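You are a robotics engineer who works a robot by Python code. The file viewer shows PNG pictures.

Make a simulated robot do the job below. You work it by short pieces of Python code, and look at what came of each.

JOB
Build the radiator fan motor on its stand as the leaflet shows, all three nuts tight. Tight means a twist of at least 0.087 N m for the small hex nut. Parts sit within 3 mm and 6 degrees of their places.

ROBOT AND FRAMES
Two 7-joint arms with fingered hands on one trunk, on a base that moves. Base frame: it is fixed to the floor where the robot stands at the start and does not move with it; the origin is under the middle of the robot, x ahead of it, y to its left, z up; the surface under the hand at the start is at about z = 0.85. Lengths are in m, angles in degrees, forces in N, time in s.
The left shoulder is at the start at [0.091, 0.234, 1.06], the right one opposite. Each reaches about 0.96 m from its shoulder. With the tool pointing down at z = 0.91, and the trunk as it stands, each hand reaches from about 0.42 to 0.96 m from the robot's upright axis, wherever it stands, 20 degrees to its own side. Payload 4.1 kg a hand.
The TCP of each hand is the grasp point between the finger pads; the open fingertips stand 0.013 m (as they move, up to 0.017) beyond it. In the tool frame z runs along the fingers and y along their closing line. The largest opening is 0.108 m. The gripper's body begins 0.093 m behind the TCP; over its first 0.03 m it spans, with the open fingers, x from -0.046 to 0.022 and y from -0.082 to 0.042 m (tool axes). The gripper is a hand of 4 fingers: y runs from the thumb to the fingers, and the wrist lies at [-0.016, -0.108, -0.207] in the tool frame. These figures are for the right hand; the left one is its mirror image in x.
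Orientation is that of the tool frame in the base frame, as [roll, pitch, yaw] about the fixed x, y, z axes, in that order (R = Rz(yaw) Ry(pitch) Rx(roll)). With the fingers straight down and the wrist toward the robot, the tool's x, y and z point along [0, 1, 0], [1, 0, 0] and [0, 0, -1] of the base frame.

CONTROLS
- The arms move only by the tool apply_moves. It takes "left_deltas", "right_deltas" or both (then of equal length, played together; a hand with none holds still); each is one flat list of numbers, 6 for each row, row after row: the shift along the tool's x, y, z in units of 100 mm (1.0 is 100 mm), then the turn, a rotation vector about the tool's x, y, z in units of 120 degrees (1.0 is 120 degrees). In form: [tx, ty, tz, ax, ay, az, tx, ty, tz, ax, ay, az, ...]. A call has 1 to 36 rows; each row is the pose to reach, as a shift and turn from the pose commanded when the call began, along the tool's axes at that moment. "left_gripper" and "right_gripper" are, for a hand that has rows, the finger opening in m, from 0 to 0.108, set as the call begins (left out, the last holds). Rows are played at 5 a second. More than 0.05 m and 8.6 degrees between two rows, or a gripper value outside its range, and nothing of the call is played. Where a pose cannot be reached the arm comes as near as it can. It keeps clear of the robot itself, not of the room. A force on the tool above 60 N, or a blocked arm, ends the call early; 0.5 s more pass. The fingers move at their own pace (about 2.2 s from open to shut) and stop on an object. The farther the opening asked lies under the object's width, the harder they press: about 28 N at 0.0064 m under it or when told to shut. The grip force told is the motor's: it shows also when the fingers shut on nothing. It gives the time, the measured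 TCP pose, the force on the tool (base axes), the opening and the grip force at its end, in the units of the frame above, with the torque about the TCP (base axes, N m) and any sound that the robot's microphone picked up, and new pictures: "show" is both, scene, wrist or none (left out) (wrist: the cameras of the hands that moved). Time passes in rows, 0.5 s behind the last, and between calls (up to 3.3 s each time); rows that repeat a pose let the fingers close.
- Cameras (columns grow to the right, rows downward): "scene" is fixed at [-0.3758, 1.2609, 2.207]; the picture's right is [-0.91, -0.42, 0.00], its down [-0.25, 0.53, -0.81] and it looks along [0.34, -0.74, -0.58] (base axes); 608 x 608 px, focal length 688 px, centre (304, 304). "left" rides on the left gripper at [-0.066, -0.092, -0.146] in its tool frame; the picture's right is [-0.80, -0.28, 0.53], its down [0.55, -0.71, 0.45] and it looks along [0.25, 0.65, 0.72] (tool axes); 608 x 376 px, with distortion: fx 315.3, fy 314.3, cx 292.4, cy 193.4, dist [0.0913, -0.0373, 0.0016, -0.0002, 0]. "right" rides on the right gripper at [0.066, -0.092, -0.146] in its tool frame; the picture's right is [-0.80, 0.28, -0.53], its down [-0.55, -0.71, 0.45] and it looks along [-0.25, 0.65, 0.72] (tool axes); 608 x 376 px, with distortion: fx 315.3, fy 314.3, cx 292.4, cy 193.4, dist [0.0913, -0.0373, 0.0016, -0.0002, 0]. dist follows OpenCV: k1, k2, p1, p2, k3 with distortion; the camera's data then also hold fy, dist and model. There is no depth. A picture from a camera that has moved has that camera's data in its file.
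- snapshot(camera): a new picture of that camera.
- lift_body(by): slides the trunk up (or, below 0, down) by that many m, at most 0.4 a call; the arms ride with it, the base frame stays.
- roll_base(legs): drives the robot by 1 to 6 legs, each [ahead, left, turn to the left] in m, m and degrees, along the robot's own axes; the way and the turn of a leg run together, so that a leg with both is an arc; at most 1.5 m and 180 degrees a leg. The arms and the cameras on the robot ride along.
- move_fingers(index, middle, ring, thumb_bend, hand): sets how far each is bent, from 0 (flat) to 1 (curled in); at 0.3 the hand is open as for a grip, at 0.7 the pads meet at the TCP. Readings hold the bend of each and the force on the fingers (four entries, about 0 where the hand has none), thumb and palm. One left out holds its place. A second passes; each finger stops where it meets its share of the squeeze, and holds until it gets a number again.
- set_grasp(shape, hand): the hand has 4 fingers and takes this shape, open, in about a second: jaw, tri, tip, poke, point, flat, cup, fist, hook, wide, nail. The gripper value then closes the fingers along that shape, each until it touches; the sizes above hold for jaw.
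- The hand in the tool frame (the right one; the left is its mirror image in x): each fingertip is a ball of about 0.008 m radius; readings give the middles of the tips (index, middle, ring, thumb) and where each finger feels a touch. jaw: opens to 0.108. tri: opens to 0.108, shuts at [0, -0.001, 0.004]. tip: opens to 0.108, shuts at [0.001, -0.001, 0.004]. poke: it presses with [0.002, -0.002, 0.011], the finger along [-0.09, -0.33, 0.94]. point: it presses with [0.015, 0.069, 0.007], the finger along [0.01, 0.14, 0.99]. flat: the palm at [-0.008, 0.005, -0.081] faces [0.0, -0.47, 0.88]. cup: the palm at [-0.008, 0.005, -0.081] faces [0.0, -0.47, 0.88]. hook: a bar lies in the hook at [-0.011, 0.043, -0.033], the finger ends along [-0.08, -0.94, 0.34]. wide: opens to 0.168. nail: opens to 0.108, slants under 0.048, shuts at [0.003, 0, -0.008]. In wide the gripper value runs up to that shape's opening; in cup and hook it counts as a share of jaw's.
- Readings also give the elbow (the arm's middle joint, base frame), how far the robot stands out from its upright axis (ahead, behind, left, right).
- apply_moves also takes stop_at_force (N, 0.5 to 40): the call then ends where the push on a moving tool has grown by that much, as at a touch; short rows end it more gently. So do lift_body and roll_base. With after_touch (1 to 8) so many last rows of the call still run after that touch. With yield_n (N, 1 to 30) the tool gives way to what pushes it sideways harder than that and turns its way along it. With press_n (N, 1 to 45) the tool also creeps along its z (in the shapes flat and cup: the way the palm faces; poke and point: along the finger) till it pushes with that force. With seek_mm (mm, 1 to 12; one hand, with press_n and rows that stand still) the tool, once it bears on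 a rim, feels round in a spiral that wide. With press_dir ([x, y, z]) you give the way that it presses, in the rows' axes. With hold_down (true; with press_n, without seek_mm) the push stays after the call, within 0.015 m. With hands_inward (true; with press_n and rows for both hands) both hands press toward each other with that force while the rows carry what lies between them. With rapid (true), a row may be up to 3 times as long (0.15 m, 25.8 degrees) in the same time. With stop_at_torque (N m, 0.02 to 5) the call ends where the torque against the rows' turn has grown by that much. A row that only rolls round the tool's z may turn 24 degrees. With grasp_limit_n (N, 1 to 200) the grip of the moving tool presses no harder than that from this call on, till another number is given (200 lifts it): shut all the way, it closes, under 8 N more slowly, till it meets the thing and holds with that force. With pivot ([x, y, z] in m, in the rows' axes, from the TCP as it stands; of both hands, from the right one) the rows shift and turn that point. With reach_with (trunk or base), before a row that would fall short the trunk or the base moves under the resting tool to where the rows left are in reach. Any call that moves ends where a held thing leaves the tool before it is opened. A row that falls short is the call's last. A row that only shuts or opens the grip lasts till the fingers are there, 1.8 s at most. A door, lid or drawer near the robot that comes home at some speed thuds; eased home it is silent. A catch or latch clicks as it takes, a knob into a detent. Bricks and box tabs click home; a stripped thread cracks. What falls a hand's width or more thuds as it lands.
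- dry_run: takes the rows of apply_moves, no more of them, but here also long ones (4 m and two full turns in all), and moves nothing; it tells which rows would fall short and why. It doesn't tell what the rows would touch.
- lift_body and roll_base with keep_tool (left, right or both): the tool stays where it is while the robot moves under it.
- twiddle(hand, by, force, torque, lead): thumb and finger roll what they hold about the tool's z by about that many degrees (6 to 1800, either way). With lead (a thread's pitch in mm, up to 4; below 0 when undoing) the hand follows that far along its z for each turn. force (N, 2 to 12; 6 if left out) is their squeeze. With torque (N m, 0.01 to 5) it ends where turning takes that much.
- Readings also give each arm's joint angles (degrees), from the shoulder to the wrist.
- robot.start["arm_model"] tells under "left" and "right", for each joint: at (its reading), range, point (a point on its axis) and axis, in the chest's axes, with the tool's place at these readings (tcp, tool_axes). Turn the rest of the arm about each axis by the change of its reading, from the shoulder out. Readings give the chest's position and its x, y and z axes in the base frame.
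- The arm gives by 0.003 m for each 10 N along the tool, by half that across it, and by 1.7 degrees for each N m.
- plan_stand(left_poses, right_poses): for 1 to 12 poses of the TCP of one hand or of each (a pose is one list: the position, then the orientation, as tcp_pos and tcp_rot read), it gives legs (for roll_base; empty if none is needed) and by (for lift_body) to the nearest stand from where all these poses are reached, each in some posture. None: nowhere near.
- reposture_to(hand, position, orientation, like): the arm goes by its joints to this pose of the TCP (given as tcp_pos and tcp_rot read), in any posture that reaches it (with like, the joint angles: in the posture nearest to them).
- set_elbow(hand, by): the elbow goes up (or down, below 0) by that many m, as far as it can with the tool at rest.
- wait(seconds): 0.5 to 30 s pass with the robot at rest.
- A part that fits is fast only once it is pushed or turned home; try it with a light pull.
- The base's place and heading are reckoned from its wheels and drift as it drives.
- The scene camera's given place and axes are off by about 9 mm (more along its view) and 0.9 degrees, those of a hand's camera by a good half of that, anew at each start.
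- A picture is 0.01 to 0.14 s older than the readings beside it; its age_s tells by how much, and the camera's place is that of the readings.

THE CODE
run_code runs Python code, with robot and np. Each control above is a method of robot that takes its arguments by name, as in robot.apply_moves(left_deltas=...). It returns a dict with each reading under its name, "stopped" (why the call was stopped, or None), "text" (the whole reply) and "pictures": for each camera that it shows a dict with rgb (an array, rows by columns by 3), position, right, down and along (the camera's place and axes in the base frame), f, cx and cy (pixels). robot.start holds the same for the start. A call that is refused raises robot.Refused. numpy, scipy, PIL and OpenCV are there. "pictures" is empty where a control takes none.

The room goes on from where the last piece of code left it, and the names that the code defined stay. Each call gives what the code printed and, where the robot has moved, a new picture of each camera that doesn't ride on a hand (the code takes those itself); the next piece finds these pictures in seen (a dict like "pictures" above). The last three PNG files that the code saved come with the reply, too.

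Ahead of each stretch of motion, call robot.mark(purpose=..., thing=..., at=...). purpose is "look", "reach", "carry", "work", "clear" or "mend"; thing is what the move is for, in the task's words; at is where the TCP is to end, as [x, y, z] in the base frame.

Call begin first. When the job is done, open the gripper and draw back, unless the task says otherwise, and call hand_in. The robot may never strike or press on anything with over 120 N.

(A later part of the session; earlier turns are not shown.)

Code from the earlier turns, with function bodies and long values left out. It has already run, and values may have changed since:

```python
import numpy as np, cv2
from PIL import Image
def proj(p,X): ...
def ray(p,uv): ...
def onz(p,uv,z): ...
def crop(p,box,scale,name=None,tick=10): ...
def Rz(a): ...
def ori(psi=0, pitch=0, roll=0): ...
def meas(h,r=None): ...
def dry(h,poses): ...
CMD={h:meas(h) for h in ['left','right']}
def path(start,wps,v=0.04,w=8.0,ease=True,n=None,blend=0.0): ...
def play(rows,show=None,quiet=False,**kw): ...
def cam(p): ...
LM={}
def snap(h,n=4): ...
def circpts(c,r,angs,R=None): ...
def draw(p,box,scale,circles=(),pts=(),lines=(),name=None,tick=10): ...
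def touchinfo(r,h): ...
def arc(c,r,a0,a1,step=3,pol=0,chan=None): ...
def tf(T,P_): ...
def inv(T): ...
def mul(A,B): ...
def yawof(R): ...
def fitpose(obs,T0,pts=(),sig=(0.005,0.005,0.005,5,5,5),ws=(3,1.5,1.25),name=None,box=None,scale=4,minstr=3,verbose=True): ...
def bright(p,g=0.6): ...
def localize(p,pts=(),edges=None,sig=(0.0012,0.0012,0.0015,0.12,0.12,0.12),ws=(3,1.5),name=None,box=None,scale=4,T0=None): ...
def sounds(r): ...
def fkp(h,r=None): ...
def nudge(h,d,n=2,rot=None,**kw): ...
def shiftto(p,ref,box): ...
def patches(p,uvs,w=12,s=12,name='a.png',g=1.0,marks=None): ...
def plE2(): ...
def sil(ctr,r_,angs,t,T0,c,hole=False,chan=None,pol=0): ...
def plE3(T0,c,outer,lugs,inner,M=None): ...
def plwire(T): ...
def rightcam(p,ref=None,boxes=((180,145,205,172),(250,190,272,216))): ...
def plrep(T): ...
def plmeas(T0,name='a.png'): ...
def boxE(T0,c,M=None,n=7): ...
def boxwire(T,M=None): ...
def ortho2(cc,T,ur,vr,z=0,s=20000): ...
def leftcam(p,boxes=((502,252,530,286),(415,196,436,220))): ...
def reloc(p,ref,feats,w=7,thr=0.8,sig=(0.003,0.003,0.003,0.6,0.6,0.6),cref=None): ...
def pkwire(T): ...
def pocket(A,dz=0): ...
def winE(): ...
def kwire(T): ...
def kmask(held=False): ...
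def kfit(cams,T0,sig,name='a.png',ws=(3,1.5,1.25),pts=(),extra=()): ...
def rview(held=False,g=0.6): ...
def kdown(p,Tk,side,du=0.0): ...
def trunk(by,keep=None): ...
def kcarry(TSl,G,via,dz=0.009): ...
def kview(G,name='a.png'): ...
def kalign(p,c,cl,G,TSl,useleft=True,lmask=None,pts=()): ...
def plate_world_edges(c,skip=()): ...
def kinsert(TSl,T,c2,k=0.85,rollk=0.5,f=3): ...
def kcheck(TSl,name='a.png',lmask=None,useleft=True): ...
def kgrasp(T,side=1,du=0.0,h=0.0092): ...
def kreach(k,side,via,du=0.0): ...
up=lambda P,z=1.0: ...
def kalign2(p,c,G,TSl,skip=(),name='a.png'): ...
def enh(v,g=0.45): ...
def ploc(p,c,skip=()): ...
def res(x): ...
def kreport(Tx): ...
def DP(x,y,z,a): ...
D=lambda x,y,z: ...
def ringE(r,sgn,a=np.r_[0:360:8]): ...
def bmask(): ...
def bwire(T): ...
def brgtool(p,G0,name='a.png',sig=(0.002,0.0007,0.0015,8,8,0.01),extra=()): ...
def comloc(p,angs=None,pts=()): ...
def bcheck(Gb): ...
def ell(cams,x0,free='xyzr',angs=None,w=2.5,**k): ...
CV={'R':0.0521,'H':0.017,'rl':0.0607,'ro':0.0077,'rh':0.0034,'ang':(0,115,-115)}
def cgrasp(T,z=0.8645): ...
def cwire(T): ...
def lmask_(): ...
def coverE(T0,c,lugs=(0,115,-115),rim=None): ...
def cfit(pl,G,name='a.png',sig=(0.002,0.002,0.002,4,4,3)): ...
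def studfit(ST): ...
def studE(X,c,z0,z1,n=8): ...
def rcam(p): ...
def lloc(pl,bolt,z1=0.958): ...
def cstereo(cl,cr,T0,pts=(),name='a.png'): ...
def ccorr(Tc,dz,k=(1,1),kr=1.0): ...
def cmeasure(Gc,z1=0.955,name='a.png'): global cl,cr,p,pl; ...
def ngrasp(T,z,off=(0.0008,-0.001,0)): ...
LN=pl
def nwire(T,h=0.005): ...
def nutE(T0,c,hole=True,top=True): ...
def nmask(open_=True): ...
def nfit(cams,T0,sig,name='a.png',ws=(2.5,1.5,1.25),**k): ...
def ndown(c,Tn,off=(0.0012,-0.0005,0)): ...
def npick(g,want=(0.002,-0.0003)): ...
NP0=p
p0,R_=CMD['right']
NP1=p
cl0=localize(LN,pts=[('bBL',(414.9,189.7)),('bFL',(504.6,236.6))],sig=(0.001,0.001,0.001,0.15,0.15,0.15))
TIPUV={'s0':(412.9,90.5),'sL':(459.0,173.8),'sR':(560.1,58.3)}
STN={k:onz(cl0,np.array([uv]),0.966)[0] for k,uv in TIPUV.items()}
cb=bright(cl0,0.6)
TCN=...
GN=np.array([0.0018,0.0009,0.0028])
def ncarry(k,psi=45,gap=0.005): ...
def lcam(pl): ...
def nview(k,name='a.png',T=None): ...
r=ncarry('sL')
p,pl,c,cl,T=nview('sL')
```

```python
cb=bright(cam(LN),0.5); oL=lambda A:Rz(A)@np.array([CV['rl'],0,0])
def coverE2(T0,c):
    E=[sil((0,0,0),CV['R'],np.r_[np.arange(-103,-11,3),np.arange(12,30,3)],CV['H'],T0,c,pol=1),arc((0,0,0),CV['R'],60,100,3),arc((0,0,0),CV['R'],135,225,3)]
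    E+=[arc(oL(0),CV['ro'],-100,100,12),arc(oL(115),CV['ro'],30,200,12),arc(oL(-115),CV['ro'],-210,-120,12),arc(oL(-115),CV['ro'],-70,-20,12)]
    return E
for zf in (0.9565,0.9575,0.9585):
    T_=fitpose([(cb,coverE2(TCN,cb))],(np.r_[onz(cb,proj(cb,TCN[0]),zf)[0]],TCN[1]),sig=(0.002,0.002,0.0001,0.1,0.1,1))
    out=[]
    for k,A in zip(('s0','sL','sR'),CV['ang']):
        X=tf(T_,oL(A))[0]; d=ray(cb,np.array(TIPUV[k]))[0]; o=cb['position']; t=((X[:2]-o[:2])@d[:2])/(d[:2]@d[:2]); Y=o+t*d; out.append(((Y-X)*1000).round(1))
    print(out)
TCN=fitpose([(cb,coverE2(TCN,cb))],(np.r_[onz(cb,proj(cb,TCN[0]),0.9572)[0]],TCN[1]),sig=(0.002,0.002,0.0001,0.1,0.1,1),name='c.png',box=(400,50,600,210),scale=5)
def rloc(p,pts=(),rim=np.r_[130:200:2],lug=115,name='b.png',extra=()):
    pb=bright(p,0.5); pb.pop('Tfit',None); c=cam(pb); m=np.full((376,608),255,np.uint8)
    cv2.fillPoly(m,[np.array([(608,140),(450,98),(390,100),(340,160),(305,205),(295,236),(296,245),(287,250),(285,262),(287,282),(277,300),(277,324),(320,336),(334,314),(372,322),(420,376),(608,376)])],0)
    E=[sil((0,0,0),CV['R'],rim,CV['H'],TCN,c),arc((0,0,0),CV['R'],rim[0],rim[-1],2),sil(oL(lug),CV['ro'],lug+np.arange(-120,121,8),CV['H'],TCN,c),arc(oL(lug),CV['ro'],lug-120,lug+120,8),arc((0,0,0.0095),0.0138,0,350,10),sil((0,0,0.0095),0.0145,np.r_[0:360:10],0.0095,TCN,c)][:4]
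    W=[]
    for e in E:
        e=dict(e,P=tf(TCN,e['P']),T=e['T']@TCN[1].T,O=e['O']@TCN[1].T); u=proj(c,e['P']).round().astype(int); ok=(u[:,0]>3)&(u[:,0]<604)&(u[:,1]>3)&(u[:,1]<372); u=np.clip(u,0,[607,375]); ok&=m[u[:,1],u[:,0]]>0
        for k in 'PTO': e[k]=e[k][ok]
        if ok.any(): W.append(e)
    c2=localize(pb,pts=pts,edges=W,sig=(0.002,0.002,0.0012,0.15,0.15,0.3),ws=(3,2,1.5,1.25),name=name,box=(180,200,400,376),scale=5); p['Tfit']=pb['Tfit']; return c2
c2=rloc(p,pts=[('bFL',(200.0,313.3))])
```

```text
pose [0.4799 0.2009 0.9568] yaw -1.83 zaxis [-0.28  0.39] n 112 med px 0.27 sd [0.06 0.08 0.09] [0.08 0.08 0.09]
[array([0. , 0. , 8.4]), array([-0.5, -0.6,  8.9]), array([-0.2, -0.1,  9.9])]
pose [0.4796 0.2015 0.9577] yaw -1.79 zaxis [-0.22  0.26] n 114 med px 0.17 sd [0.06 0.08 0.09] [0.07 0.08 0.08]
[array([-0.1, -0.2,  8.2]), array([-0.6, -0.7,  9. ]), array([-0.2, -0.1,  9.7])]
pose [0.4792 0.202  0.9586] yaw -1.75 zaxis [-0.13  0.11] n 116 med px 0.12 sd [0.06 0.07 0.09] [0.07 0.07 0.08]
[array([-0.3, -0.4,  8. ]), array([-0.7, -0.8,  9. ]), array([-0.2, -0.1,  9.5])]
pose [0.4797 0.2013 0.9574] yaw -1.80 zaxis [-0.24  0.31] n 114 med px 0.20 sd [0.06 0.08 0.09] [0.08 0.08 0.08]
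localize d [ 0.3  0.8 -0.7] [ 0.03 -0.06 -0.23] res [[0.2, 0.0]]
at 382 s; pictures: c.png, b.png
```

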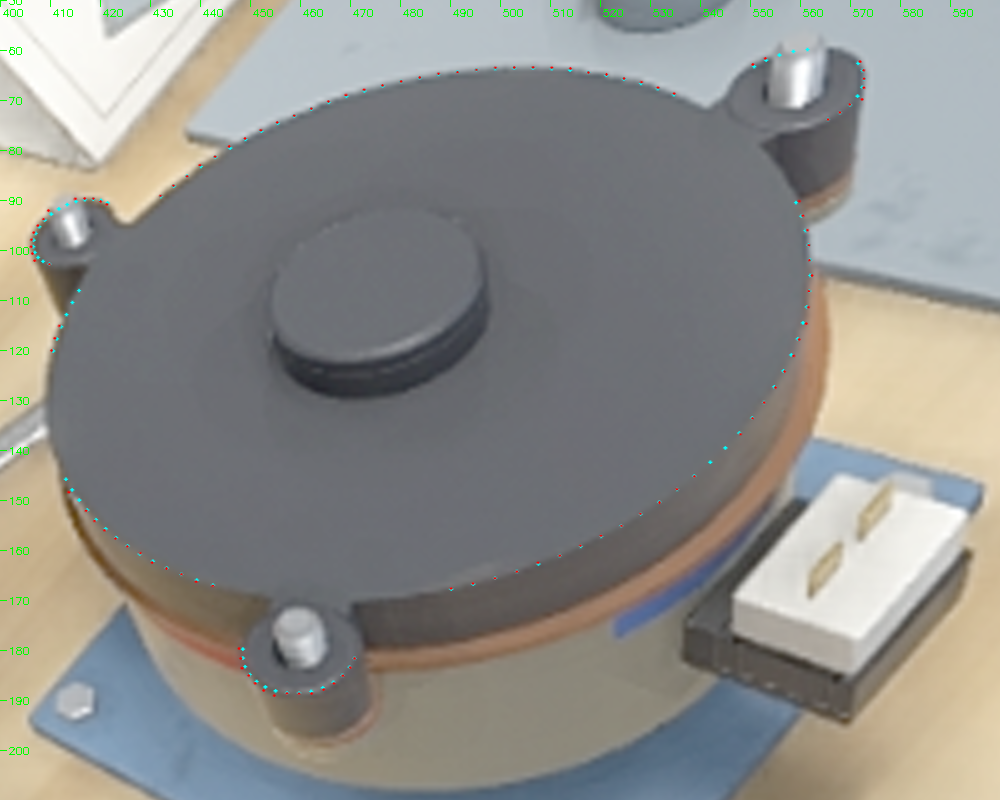

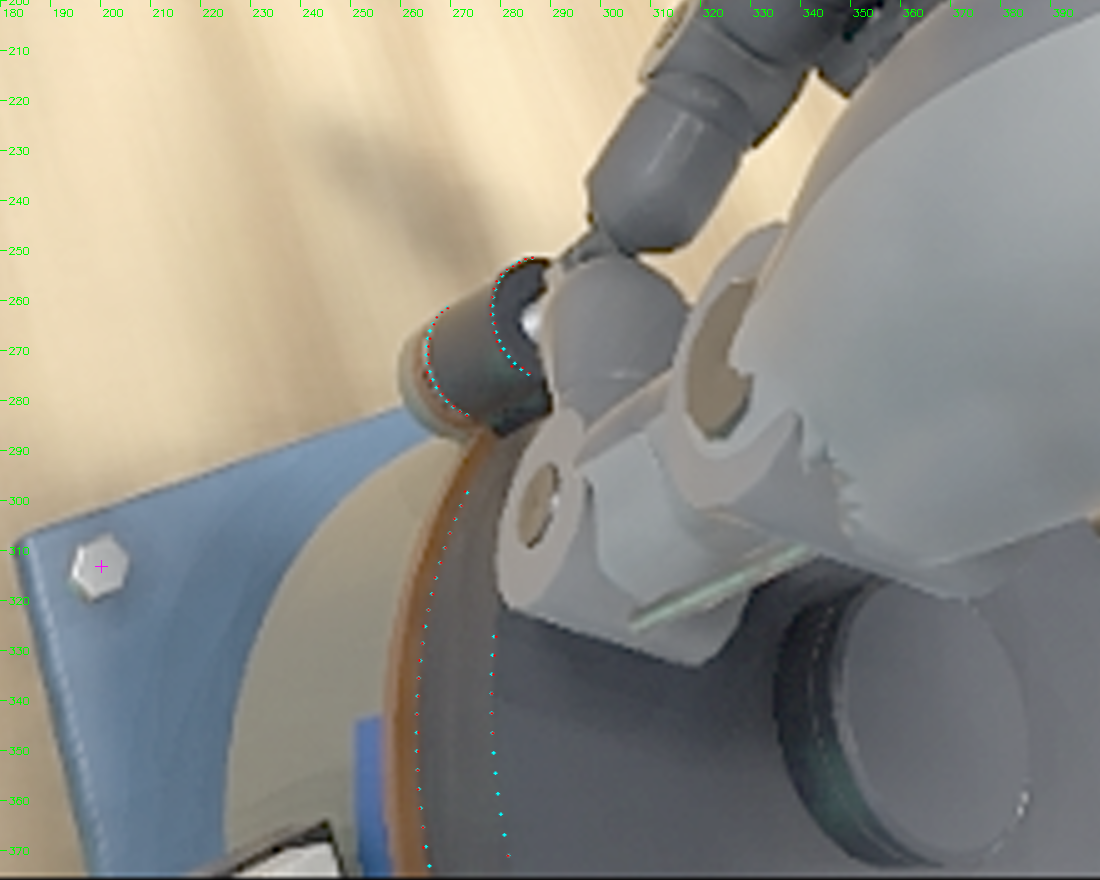

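```python
NC=lambda a,z=0:Rz(a)@np.array([0.0056,0,0])+[0,0,z]
cl=bright(lcam(pl),0.5); c2=bright(cam(p),0.5)
def npts(c2,cl,PR,PL,T0,name='a.png',k='sL'):
    pts=[(c2,NC(*a),uv) for a,uv in PR]+[(cl,NC(*a),uv) for a,uv in PL]
    T=fitpose([],T0,pts=pts,sig=(0.002,0.002,0.002,15,15,5))
    print('res',[(proj(q,tf(T,X))[0]-uv).round(1).tolist() for q,X,uv in pts])
    b=tf(T,np.array([0,0,-0.005]))[0]; Rt=c2['T'][1]; g=mul(inv(c2['T']),T)
    print('bottom - tip (world)',((b-STN[k])*1000).round(2),'tool',(Rt.T@(b-STN[k])*1000).round(2),'| top in tool',(g[0]*1000).round(1),'normal in tool',np.degrees(g[1][:2,2]).round(1))
    ims=[]
    for q in (c2,cl):
        u=proj(q,T[0])[0].round().astype(int); ims.append(draw(q,(u[0]-20,u[1]-18,u[0]+20,u[1]+22),20,lines=nwire(T)+[tf(T,circpts((0,0,-0.005),0.0032,np.r_[0:361:20]))],circles=[tuple(STN[k])+(0.0025,)],tick=5))
    Image.fromarray(np.hstack(ims)).save(name); return T,g
STN['sL']=onz(cam(LN),np.array([TIPUV['sL']]),0.9664)[0]; print(STN['sL'].round(4))
T0=(tf(c2['T'],GN-[0,0,0.005])[0],Rz(45.4))
T,g=npts(c2,cl,[((90,),(291.6,252.0)),((30,),(298.9,246.2)),((90,-0.005),(288.6,254.4))],[((90,),(461.2,178.2)),((270,),(456.0,164.2)),((30,-0.005),(452.5,178.1)),((150,-0.005),(468.4,174.2))],T0)
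```

```text
lshift [-0.07  0.3 ] [0.93, 0.77, 0.9]
[0.455  0.2566 0.9664]
pose [0.4531 0.2576 0.974 ] yaw 49.10 zaxis [-11.7    6.59] n 14 med px 0.55 sd [0.17 0.11 0.25] [1.73 1.72 1.09]
res [[0.4, -0.4], [-0.3, -0.1], [0.7, 0.5], [0.1, -0.1], [0.5, 0.1], [0.6, 0.4], [-0.7, 0.4]]
bottom - tip (world) [-0.89  0.38  2.76] tool [ 0.9  -0.34 -2.76] | top in tool [ 2.6  0.7 -1.4] normal in tool [13.  -3.3]
at 382 s; pictures: a.png
```

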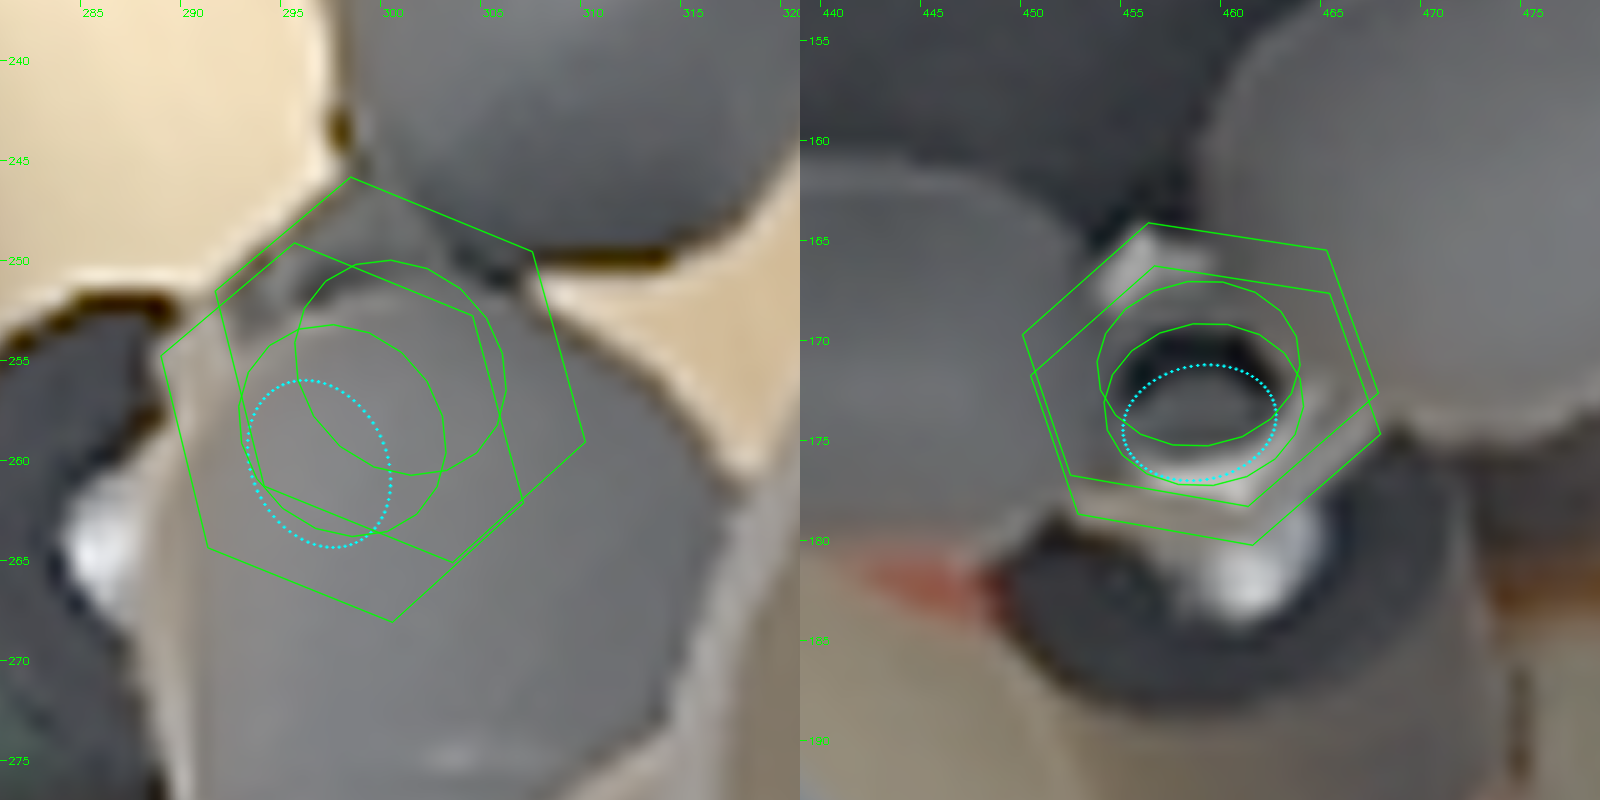

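```python
Gn=g; R_=CMD['right'][1]
r=nudge('right',R_@np.array([-0.0009,-0.0001,0.002]),n=1); touchinfo(r,'right')
def ncheck(k,Gn,lug,rim,name='a.png',sig=(0.001,0.001,0.001,4,4,2),pts=()):
    global p,pl,c2,cl
    p=snap('right'); pl=snap('left'); cl=bright(lcam(pl),0.5); c2=bright(rloc(p,rim=rim,lug=lug,name=None,pts=pts),1.0); T=mul(c2['T'],Gn)
    b=tf(T,np.array([0,0,-0.005]))[0]; print('rigid: bottom - tip in tool',(c2['T'][1].T@(b-STN[k])*1000).round(2)); ims=[]
    for q in (c2,cl):
        u=proj(q,STN[k]+[0,0,0.002])[0].round().astype(int); bx=(u[0]-18,u[1]-18,u[0]+18,u[1]+18)
        ims.append(np.vstack([crop(q,bx,20,tick=5),draw(q,bx,20,lines=nwire(T),circles=[tuple(STN[k])+(0.0025,)],tick=5)]))
    Image.fromarray(np.hstack(ims)).save(name); return T
T=ncheck('sL',Gn,115,np.r_[130:200:2])
```

```text
nudge [ 0.6 -0.7 -2. ] fk moved [ 1.5 -1.1 -1.6] F [-0.9, 0.7, 0.0] None None
 tips [[0.002, 0.0105, -0.0064], [-0.0089, -0.0024, -0.0619], [-0.027, -0.0047, -0.0693], [0.0022, -0.0077, -0.0104]] ff [4.4, 0.1, 0.0, 0.0, 3.9, 0.1] bend [0.72, 1.0, 1.0, 0.31]
lshift [-0.03  0.49] [0.96, 0.77, 0.87]
localize d [-0.3  0.8 -0.8] [-0.03 -0.08 -0.  ] res []
rigid: bottom - tip in tool [-0.9  -0.66 -1.17]
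at 383 s; pictures: scene, a.png
```

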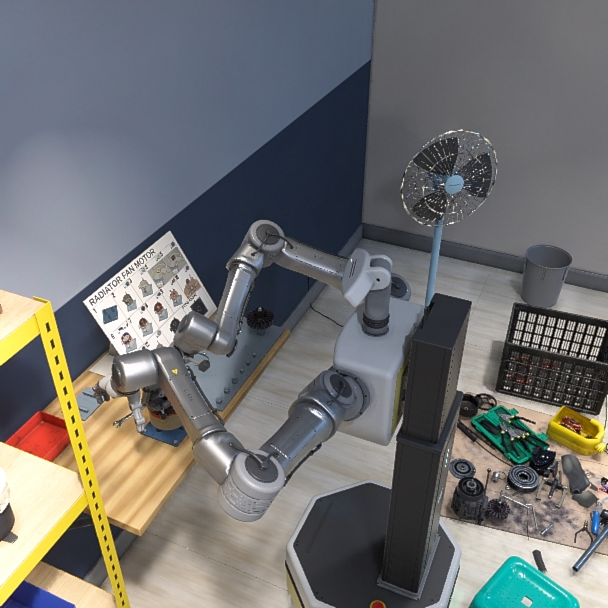

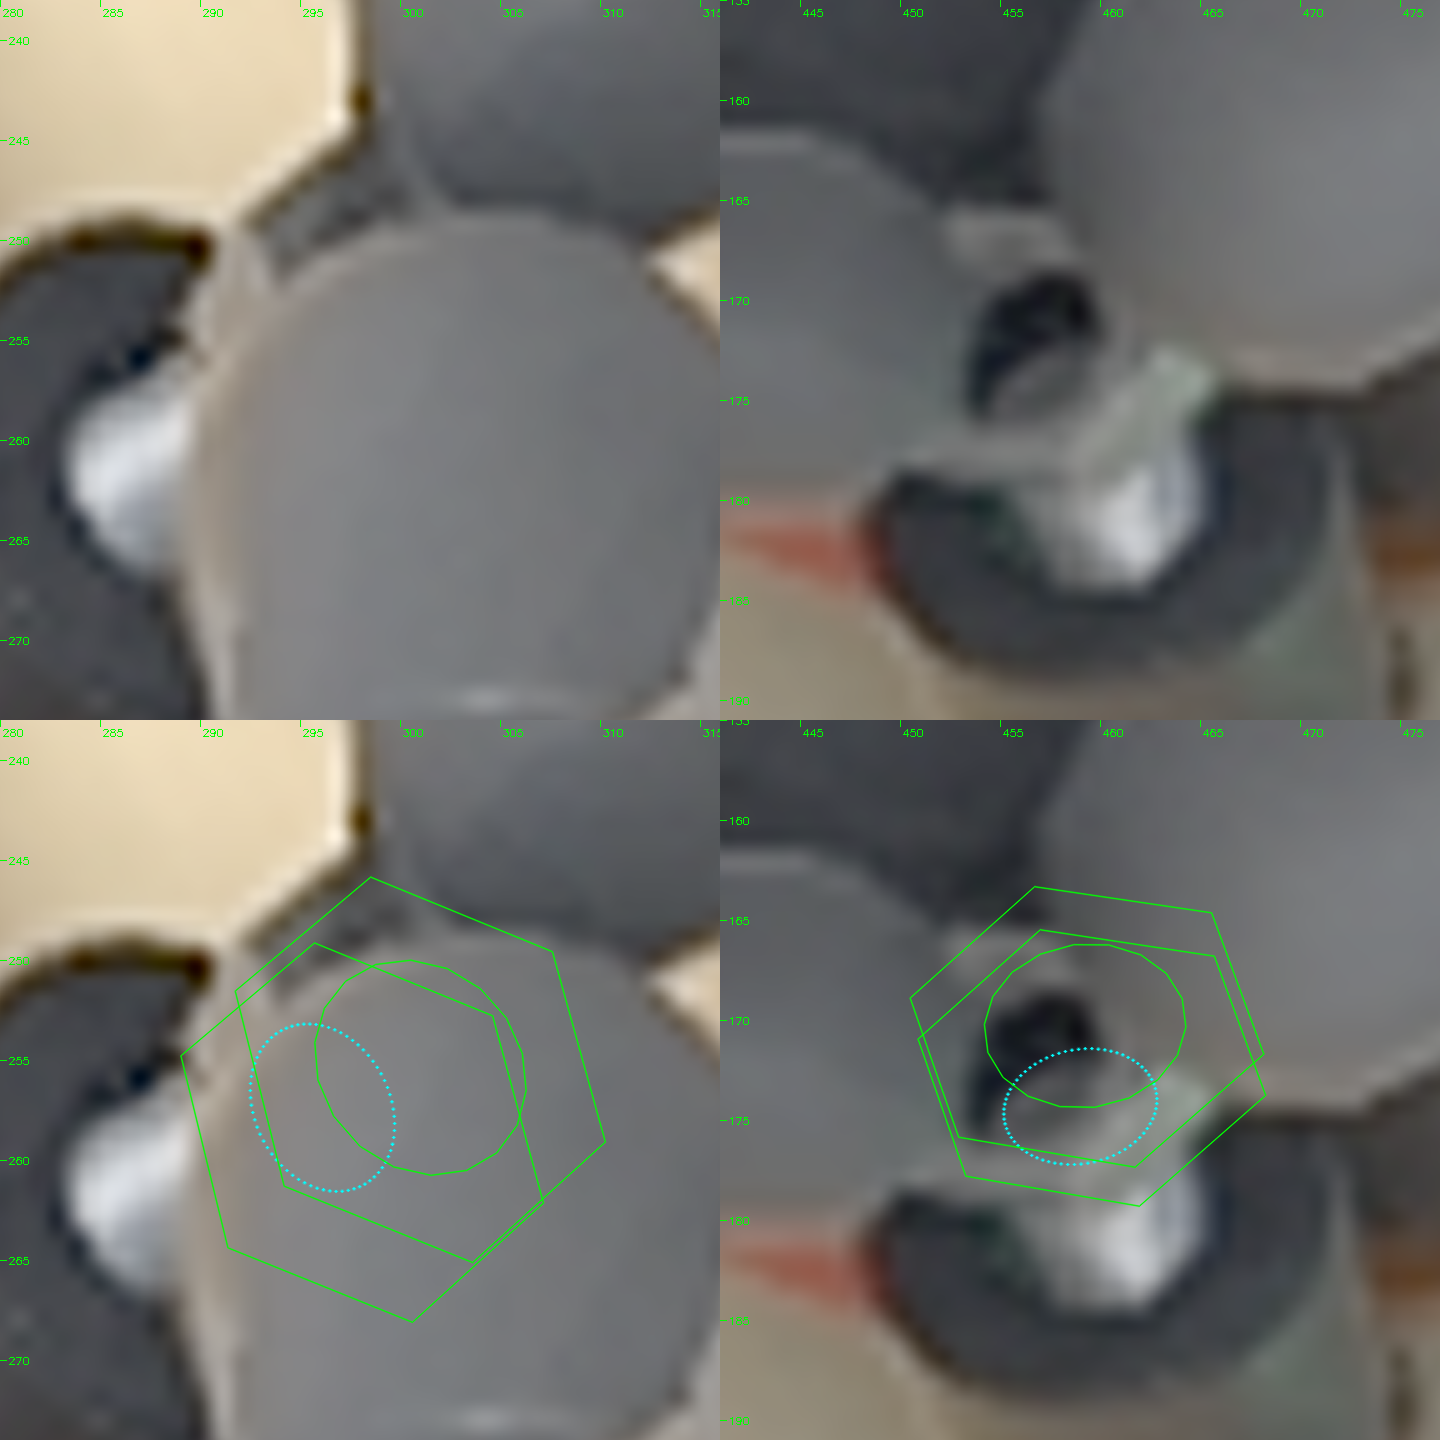

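```python
print(r['right_touch'],r['right_opening'])
Image.fromarray(np.hstack([crop(bright(p,0.5),(280,238,310,268),22,tick=5),crop(bright(pl,0.7),(443,157,473,187),22,tick=5),crop(bright(pl,0.7),(400,120,520,240),5.5,tick=10)])).save('b.png')
T,g=npts(c2,cl,[((90,),(292.3,249.3)),((30,),(297.8,245.0)),((90,-0.005),(289.7,253.5))],[((90,),(458.7,177.0)),((90,-0.005),(459.2,179.1)),((150,),(463.5,171.8)),((30,-0.005),(450.5,178.5)),((150,-0.005),(465.8,174.3))],T)
```

```text
[[-0.0006, 0.0082, -0.0004], None, None, [-0.001, -0.0011, -0.001]] 0.003
pose [0.4563 0.2574 0.9712] yaw 50.87 zaxis [-7.21 11.14] n 16 med px 0.67 sd [0.16 0.12 0.24] [1.58 1.57 1.29]
res [[0.5, 0.5], [0.8, -0.6], [0.2, 0.3], [-0.3, 1.0], [0.3, 0.6], [0.7, 0.3], [0.7, 0.3], [-0.6, -0.4]]
bottom - tip (world) [ 1.93 -0.19 -0.08] tool [-1.51  1.22  0.09] | top in tool [ 2.   3.1 -0.2] normal in tool [13.   3.1]
at 383 s; pictures: b.png, a.png
```

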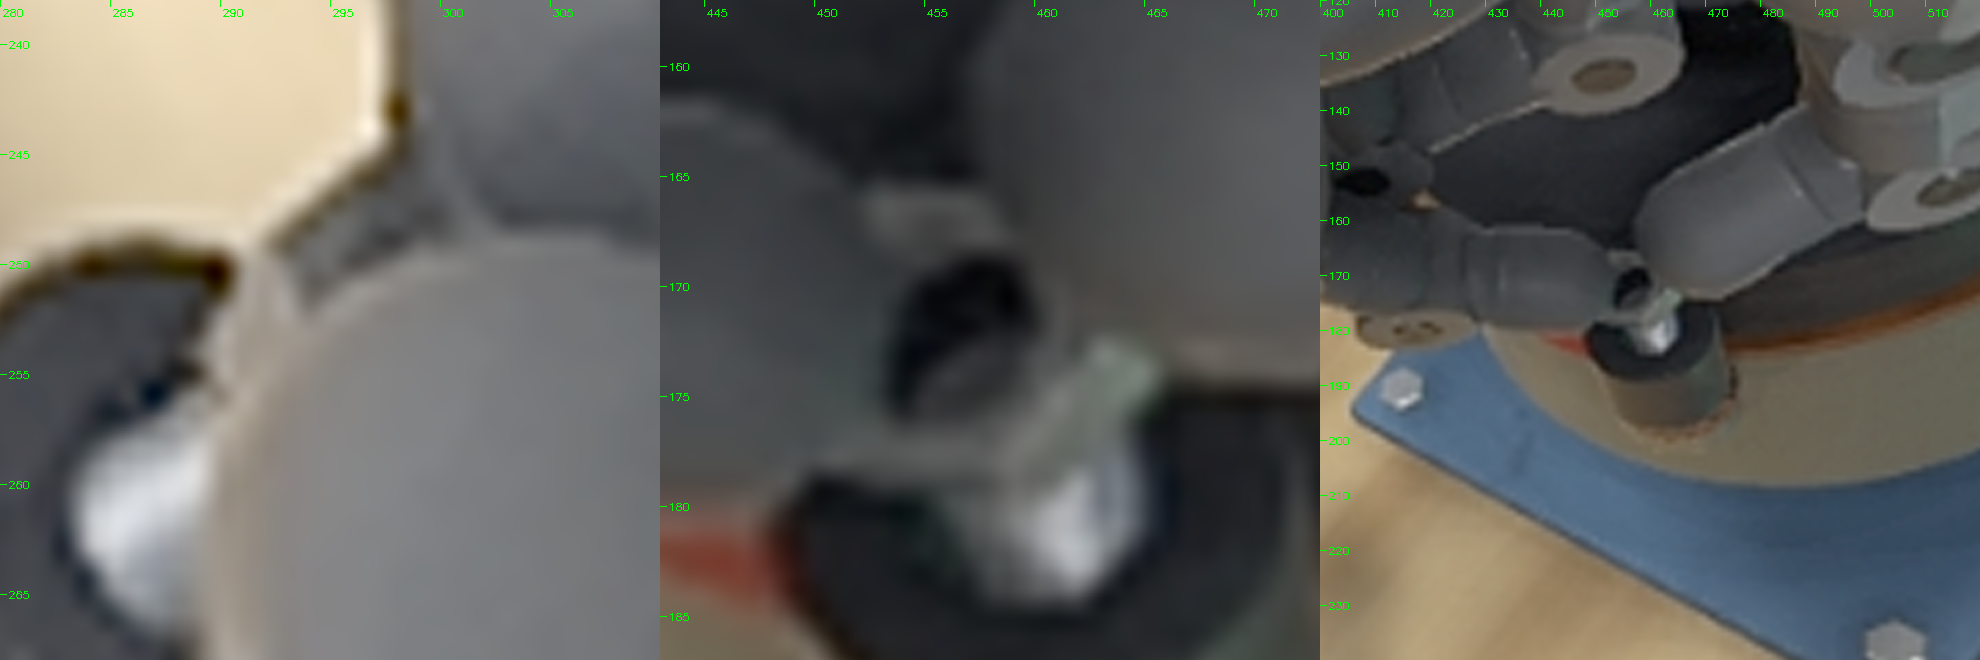

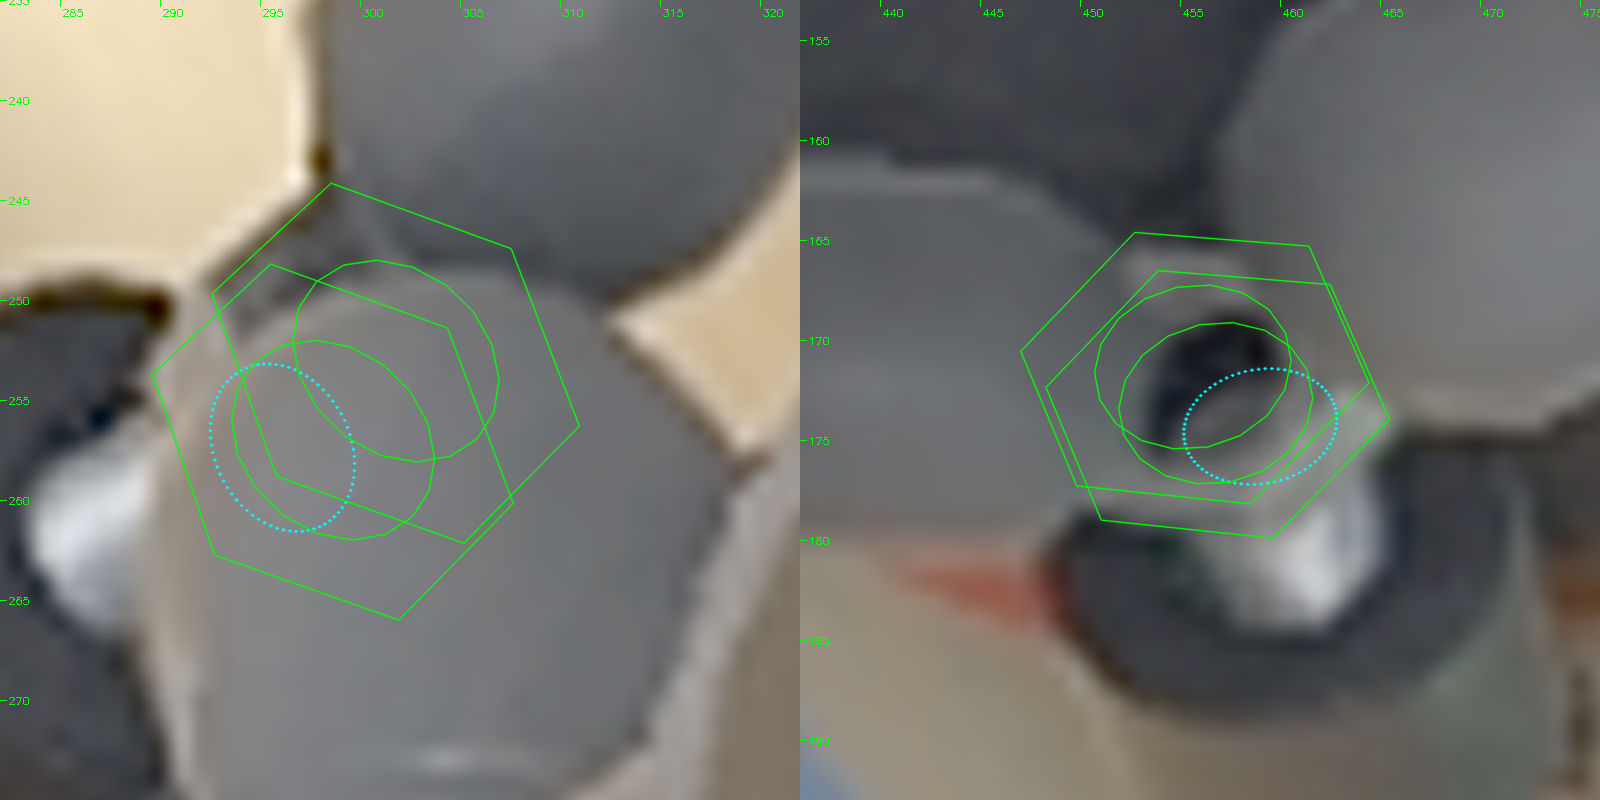

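```python
Gn=g; R_=CMD['right'][1]; print(((meas('right')[0]-CMD['right'][0])*1000).round(1))
r=nudge('right',R_@np.array([0.0011,-0.0013,0.0]),n=1); touchinfo(r,'right'); print(r.get('right_touch'))
T=ncheck('sL',Gn,115,np.r_[130:200:2])
```

```text
[-1.2 -1.   0.4]
nudge [-1.7 -0.1  0. ] fk moved [-2.4  0.2 -0.3] F [-0.6, 0.0, -0.7] None None
 tips [[0.0031, 0.0099, -0.0073], [-0.0089, -0.0024, -0.0619], [-0.027, -0.0047, -0.0693], [0.0017, -0.0085, -0.0091]] ff [4.6, 0.0, 0.0, 0.0, 4.0, 0.0] bend [0.73, 1.0, 1.0, 0.3]
[[0.0001, 0.0069, -0.0003], None, None, [-0.0006, -0.0026, -0.0011]]
lshift [-0.07  0.45] [0.95, 0.8, 0.89]
localize d [0.6 0.7 0.3] [ 0.    0.01 -0.04] res []
rigid: bottom - tip in tool [-0.39  0.01  0.03]
at 384 s; pictures: scene, a.png
```

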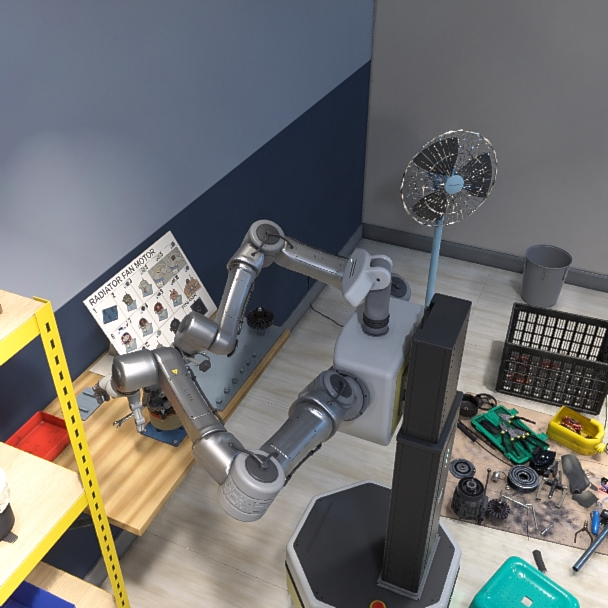

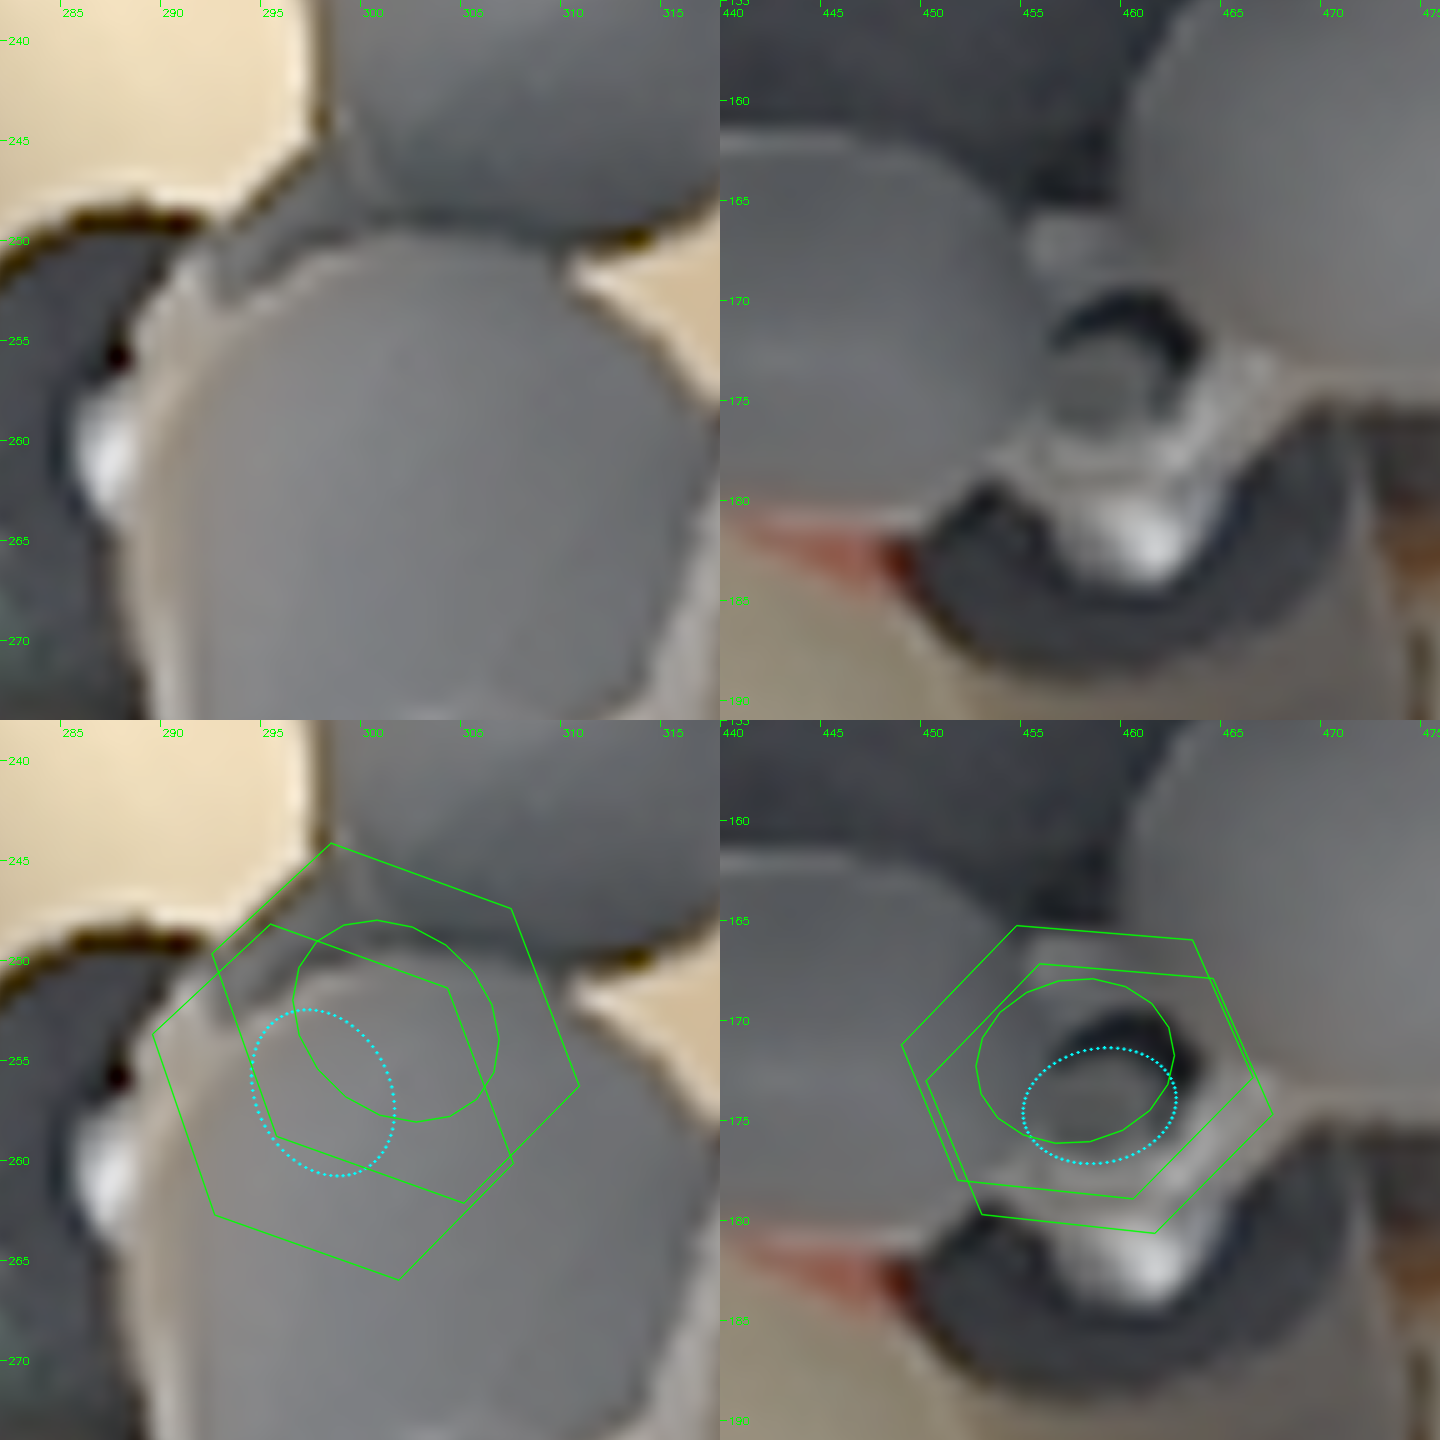

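```python
p0,R_=CMD['right']; f0=fkp('right')
r=play({'right':[(p0+R_@np.array([0.0,0.0007,0.0]),R_)]*6},press_n=2); touchinfo(r,'right'); sounds(r); print((R_.T@(fkp('right')-f0)*1000).round(1))
T=ncheck('sL',Gn,115,np.r_[130:200:2])
```

```text
CMD reset to measured
t=385.6 stopped=None
 right p=[0.4547, 0.2542, 0.9674] rpy=[179.6, -0.2, 135.3] psi=45.3 F=[3.1, 0.7, 2.3] T=[0.04, -0.04, -0.06] open=0.0028 gf=4.7 elbow=[0.3785, -0.1749, 1.235] q=[119.1, 10.9, -86.8, 95.2, 76.4, -54.5, 75.6]
  left_mean force: [-0.15, -0.04, 0.07]
  right_mean force: [1.31, 0.56, 0.85]
  right_touch: [[-0.0001, 0.0075, 0.0008], None, None, [-0.0002, -0.0031, -0.0007]]
  right joints allow a turn about the tool's z of: [30.0, -100.0]
  meas-cmd right [0. 0. 0.] [0. 0. 0.]
 tips [[0.0027, 0.0108, -0.0072], [-0.0089, -0.0024, -0.0619], [-0.027, -0.0047, -0.0693], [0.0017, -0.0085, -0.0091]] ff [5.6, 0.1, 0.0, 0.1, 3.4, 0.0] bend [0.73, 1.0, 1.0, 0.3]
[0.1 0.7 4.7]
lshift [0.09 0.53] [0.96, 0.7, 0.88]
localize d [-0.4  1.1 -0.3] [ 0.01 -0.04  0.13] res []
rigid: bottom - tip in tool [-0.17  0.67  4.11]
at 386 s; pictures: scene, a.png
```

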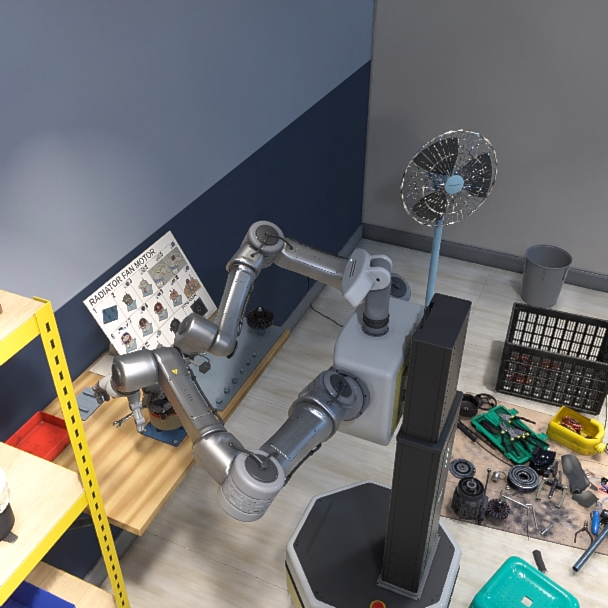

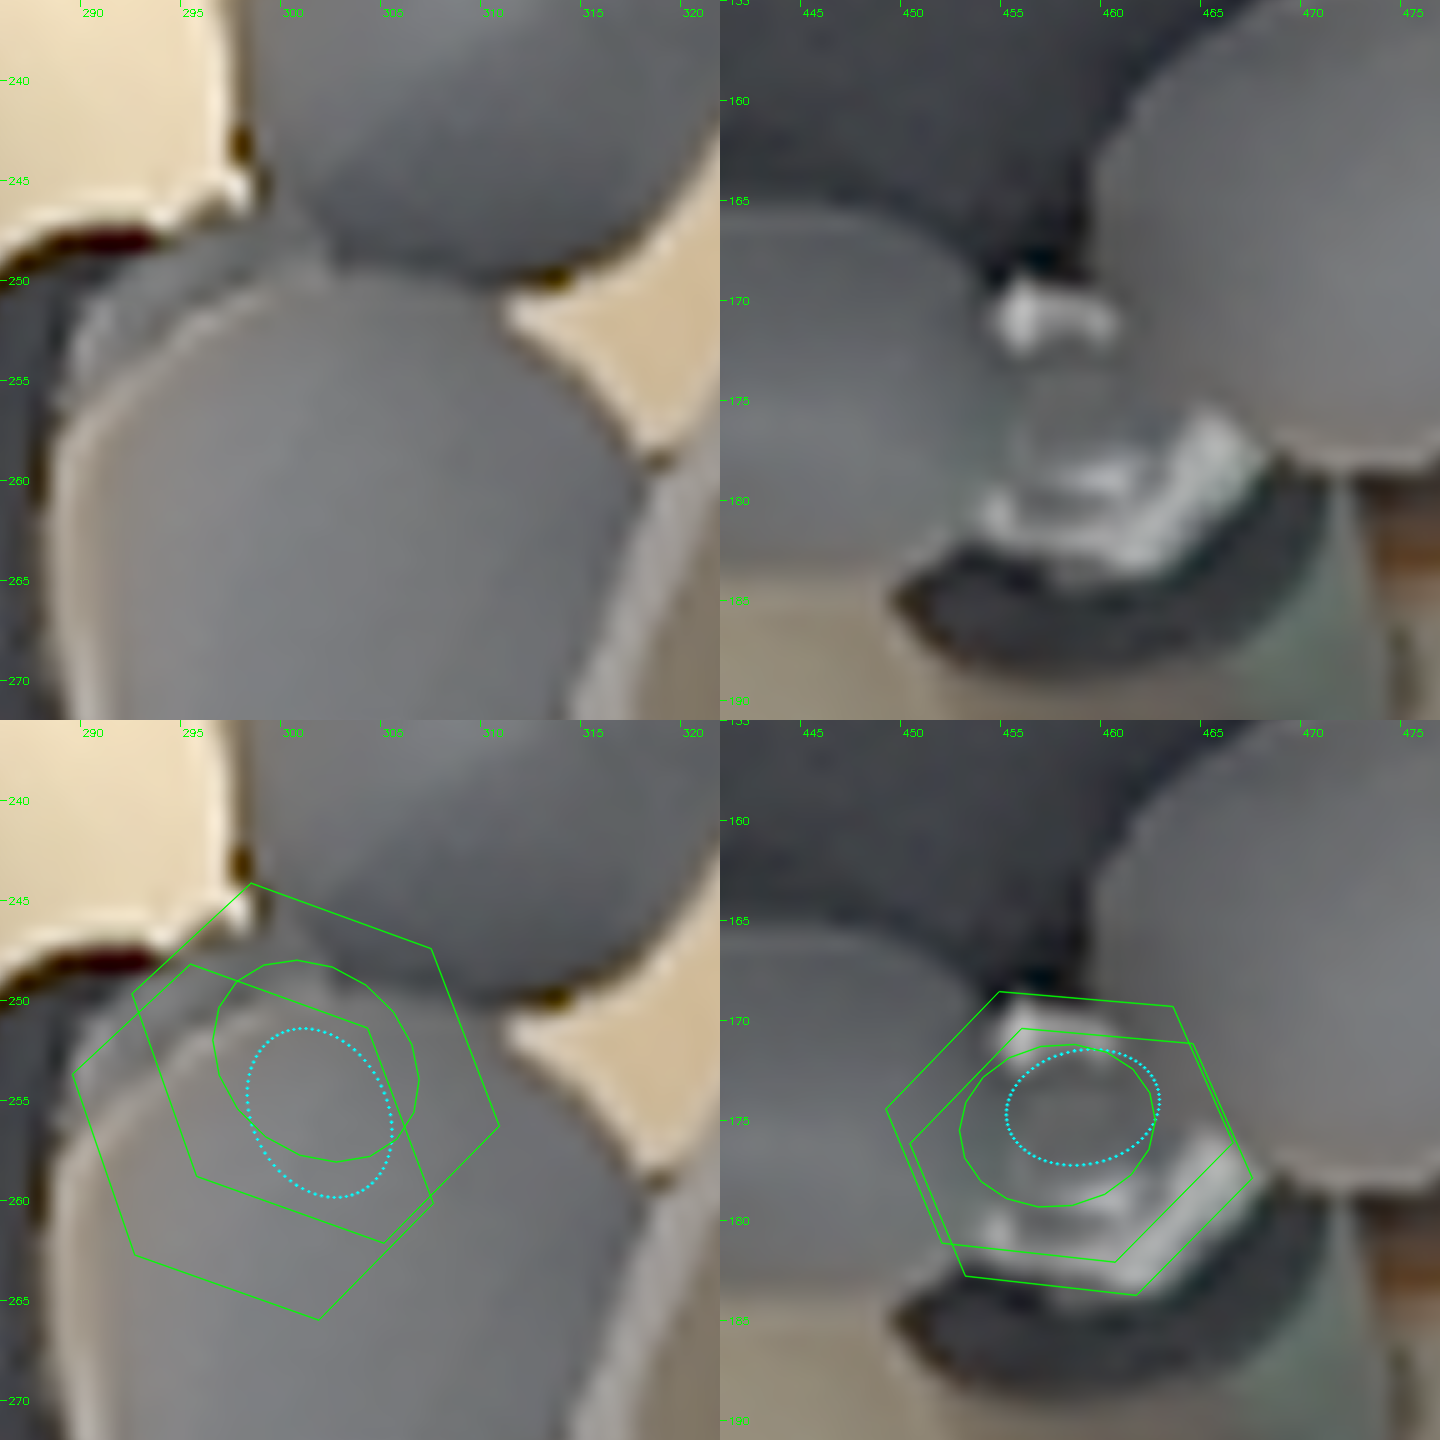

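```python
robot.mark(purpose='work',thing='hex nut',at=(CMD['right'][0]).tolist())
p0,R_=CMD['right']
r=play({'right':[(p0+[0,0,0.0008],R_)]*2},right_gripper=0.016); touchinfo(r,'right'); sounds(r)
T=ncheck('sL',Gn,115,np.r_[130:200:2])
```

```text
t=387.3 stopped=None
 right p=[0.4536, 0.2539, 0.967] rpy=[179.7, -0.2, 135.4] psi=45.4 F=[-0.9, -0.3, -0.1] T=[-0.01, -0.02, -0.01] open=0.017 gf=0.0 elbow=[0.3785, -0.1749, 1.235] q=[119.1, 10.9, -86.8, 95.2, 76.4, -54.5, 75.6]
  right joints allow a turn about the tool's z of: [30.0, -100.0]
  meas-cmd right [-1.1 -0.3 -1.2] [-0.07  0.07  0.1 ]
 tips [[0.0016, 0.0158, -0.0081], [-0.0093, -0.0044, -0.0516], [-0.0268, -0.0074, -0.0598], [0.0006, -0.0168, -0.0088]] ff [0.0, 0.1, 0.1, 0.1, 0.0, 0.0] bend [0.71, 0.94, 0.95, 0.3]
lshift [-0.07  0.5 ] [0.95, 0.61, 0.75]
localize d [ 0.   0.7 -0.4] [ 0.04 -0.06 -0.02] res []
rigid: bottom - tip in tool [0.51 0.42 4.15]
at 387 s; pictures: scene, a.png
```

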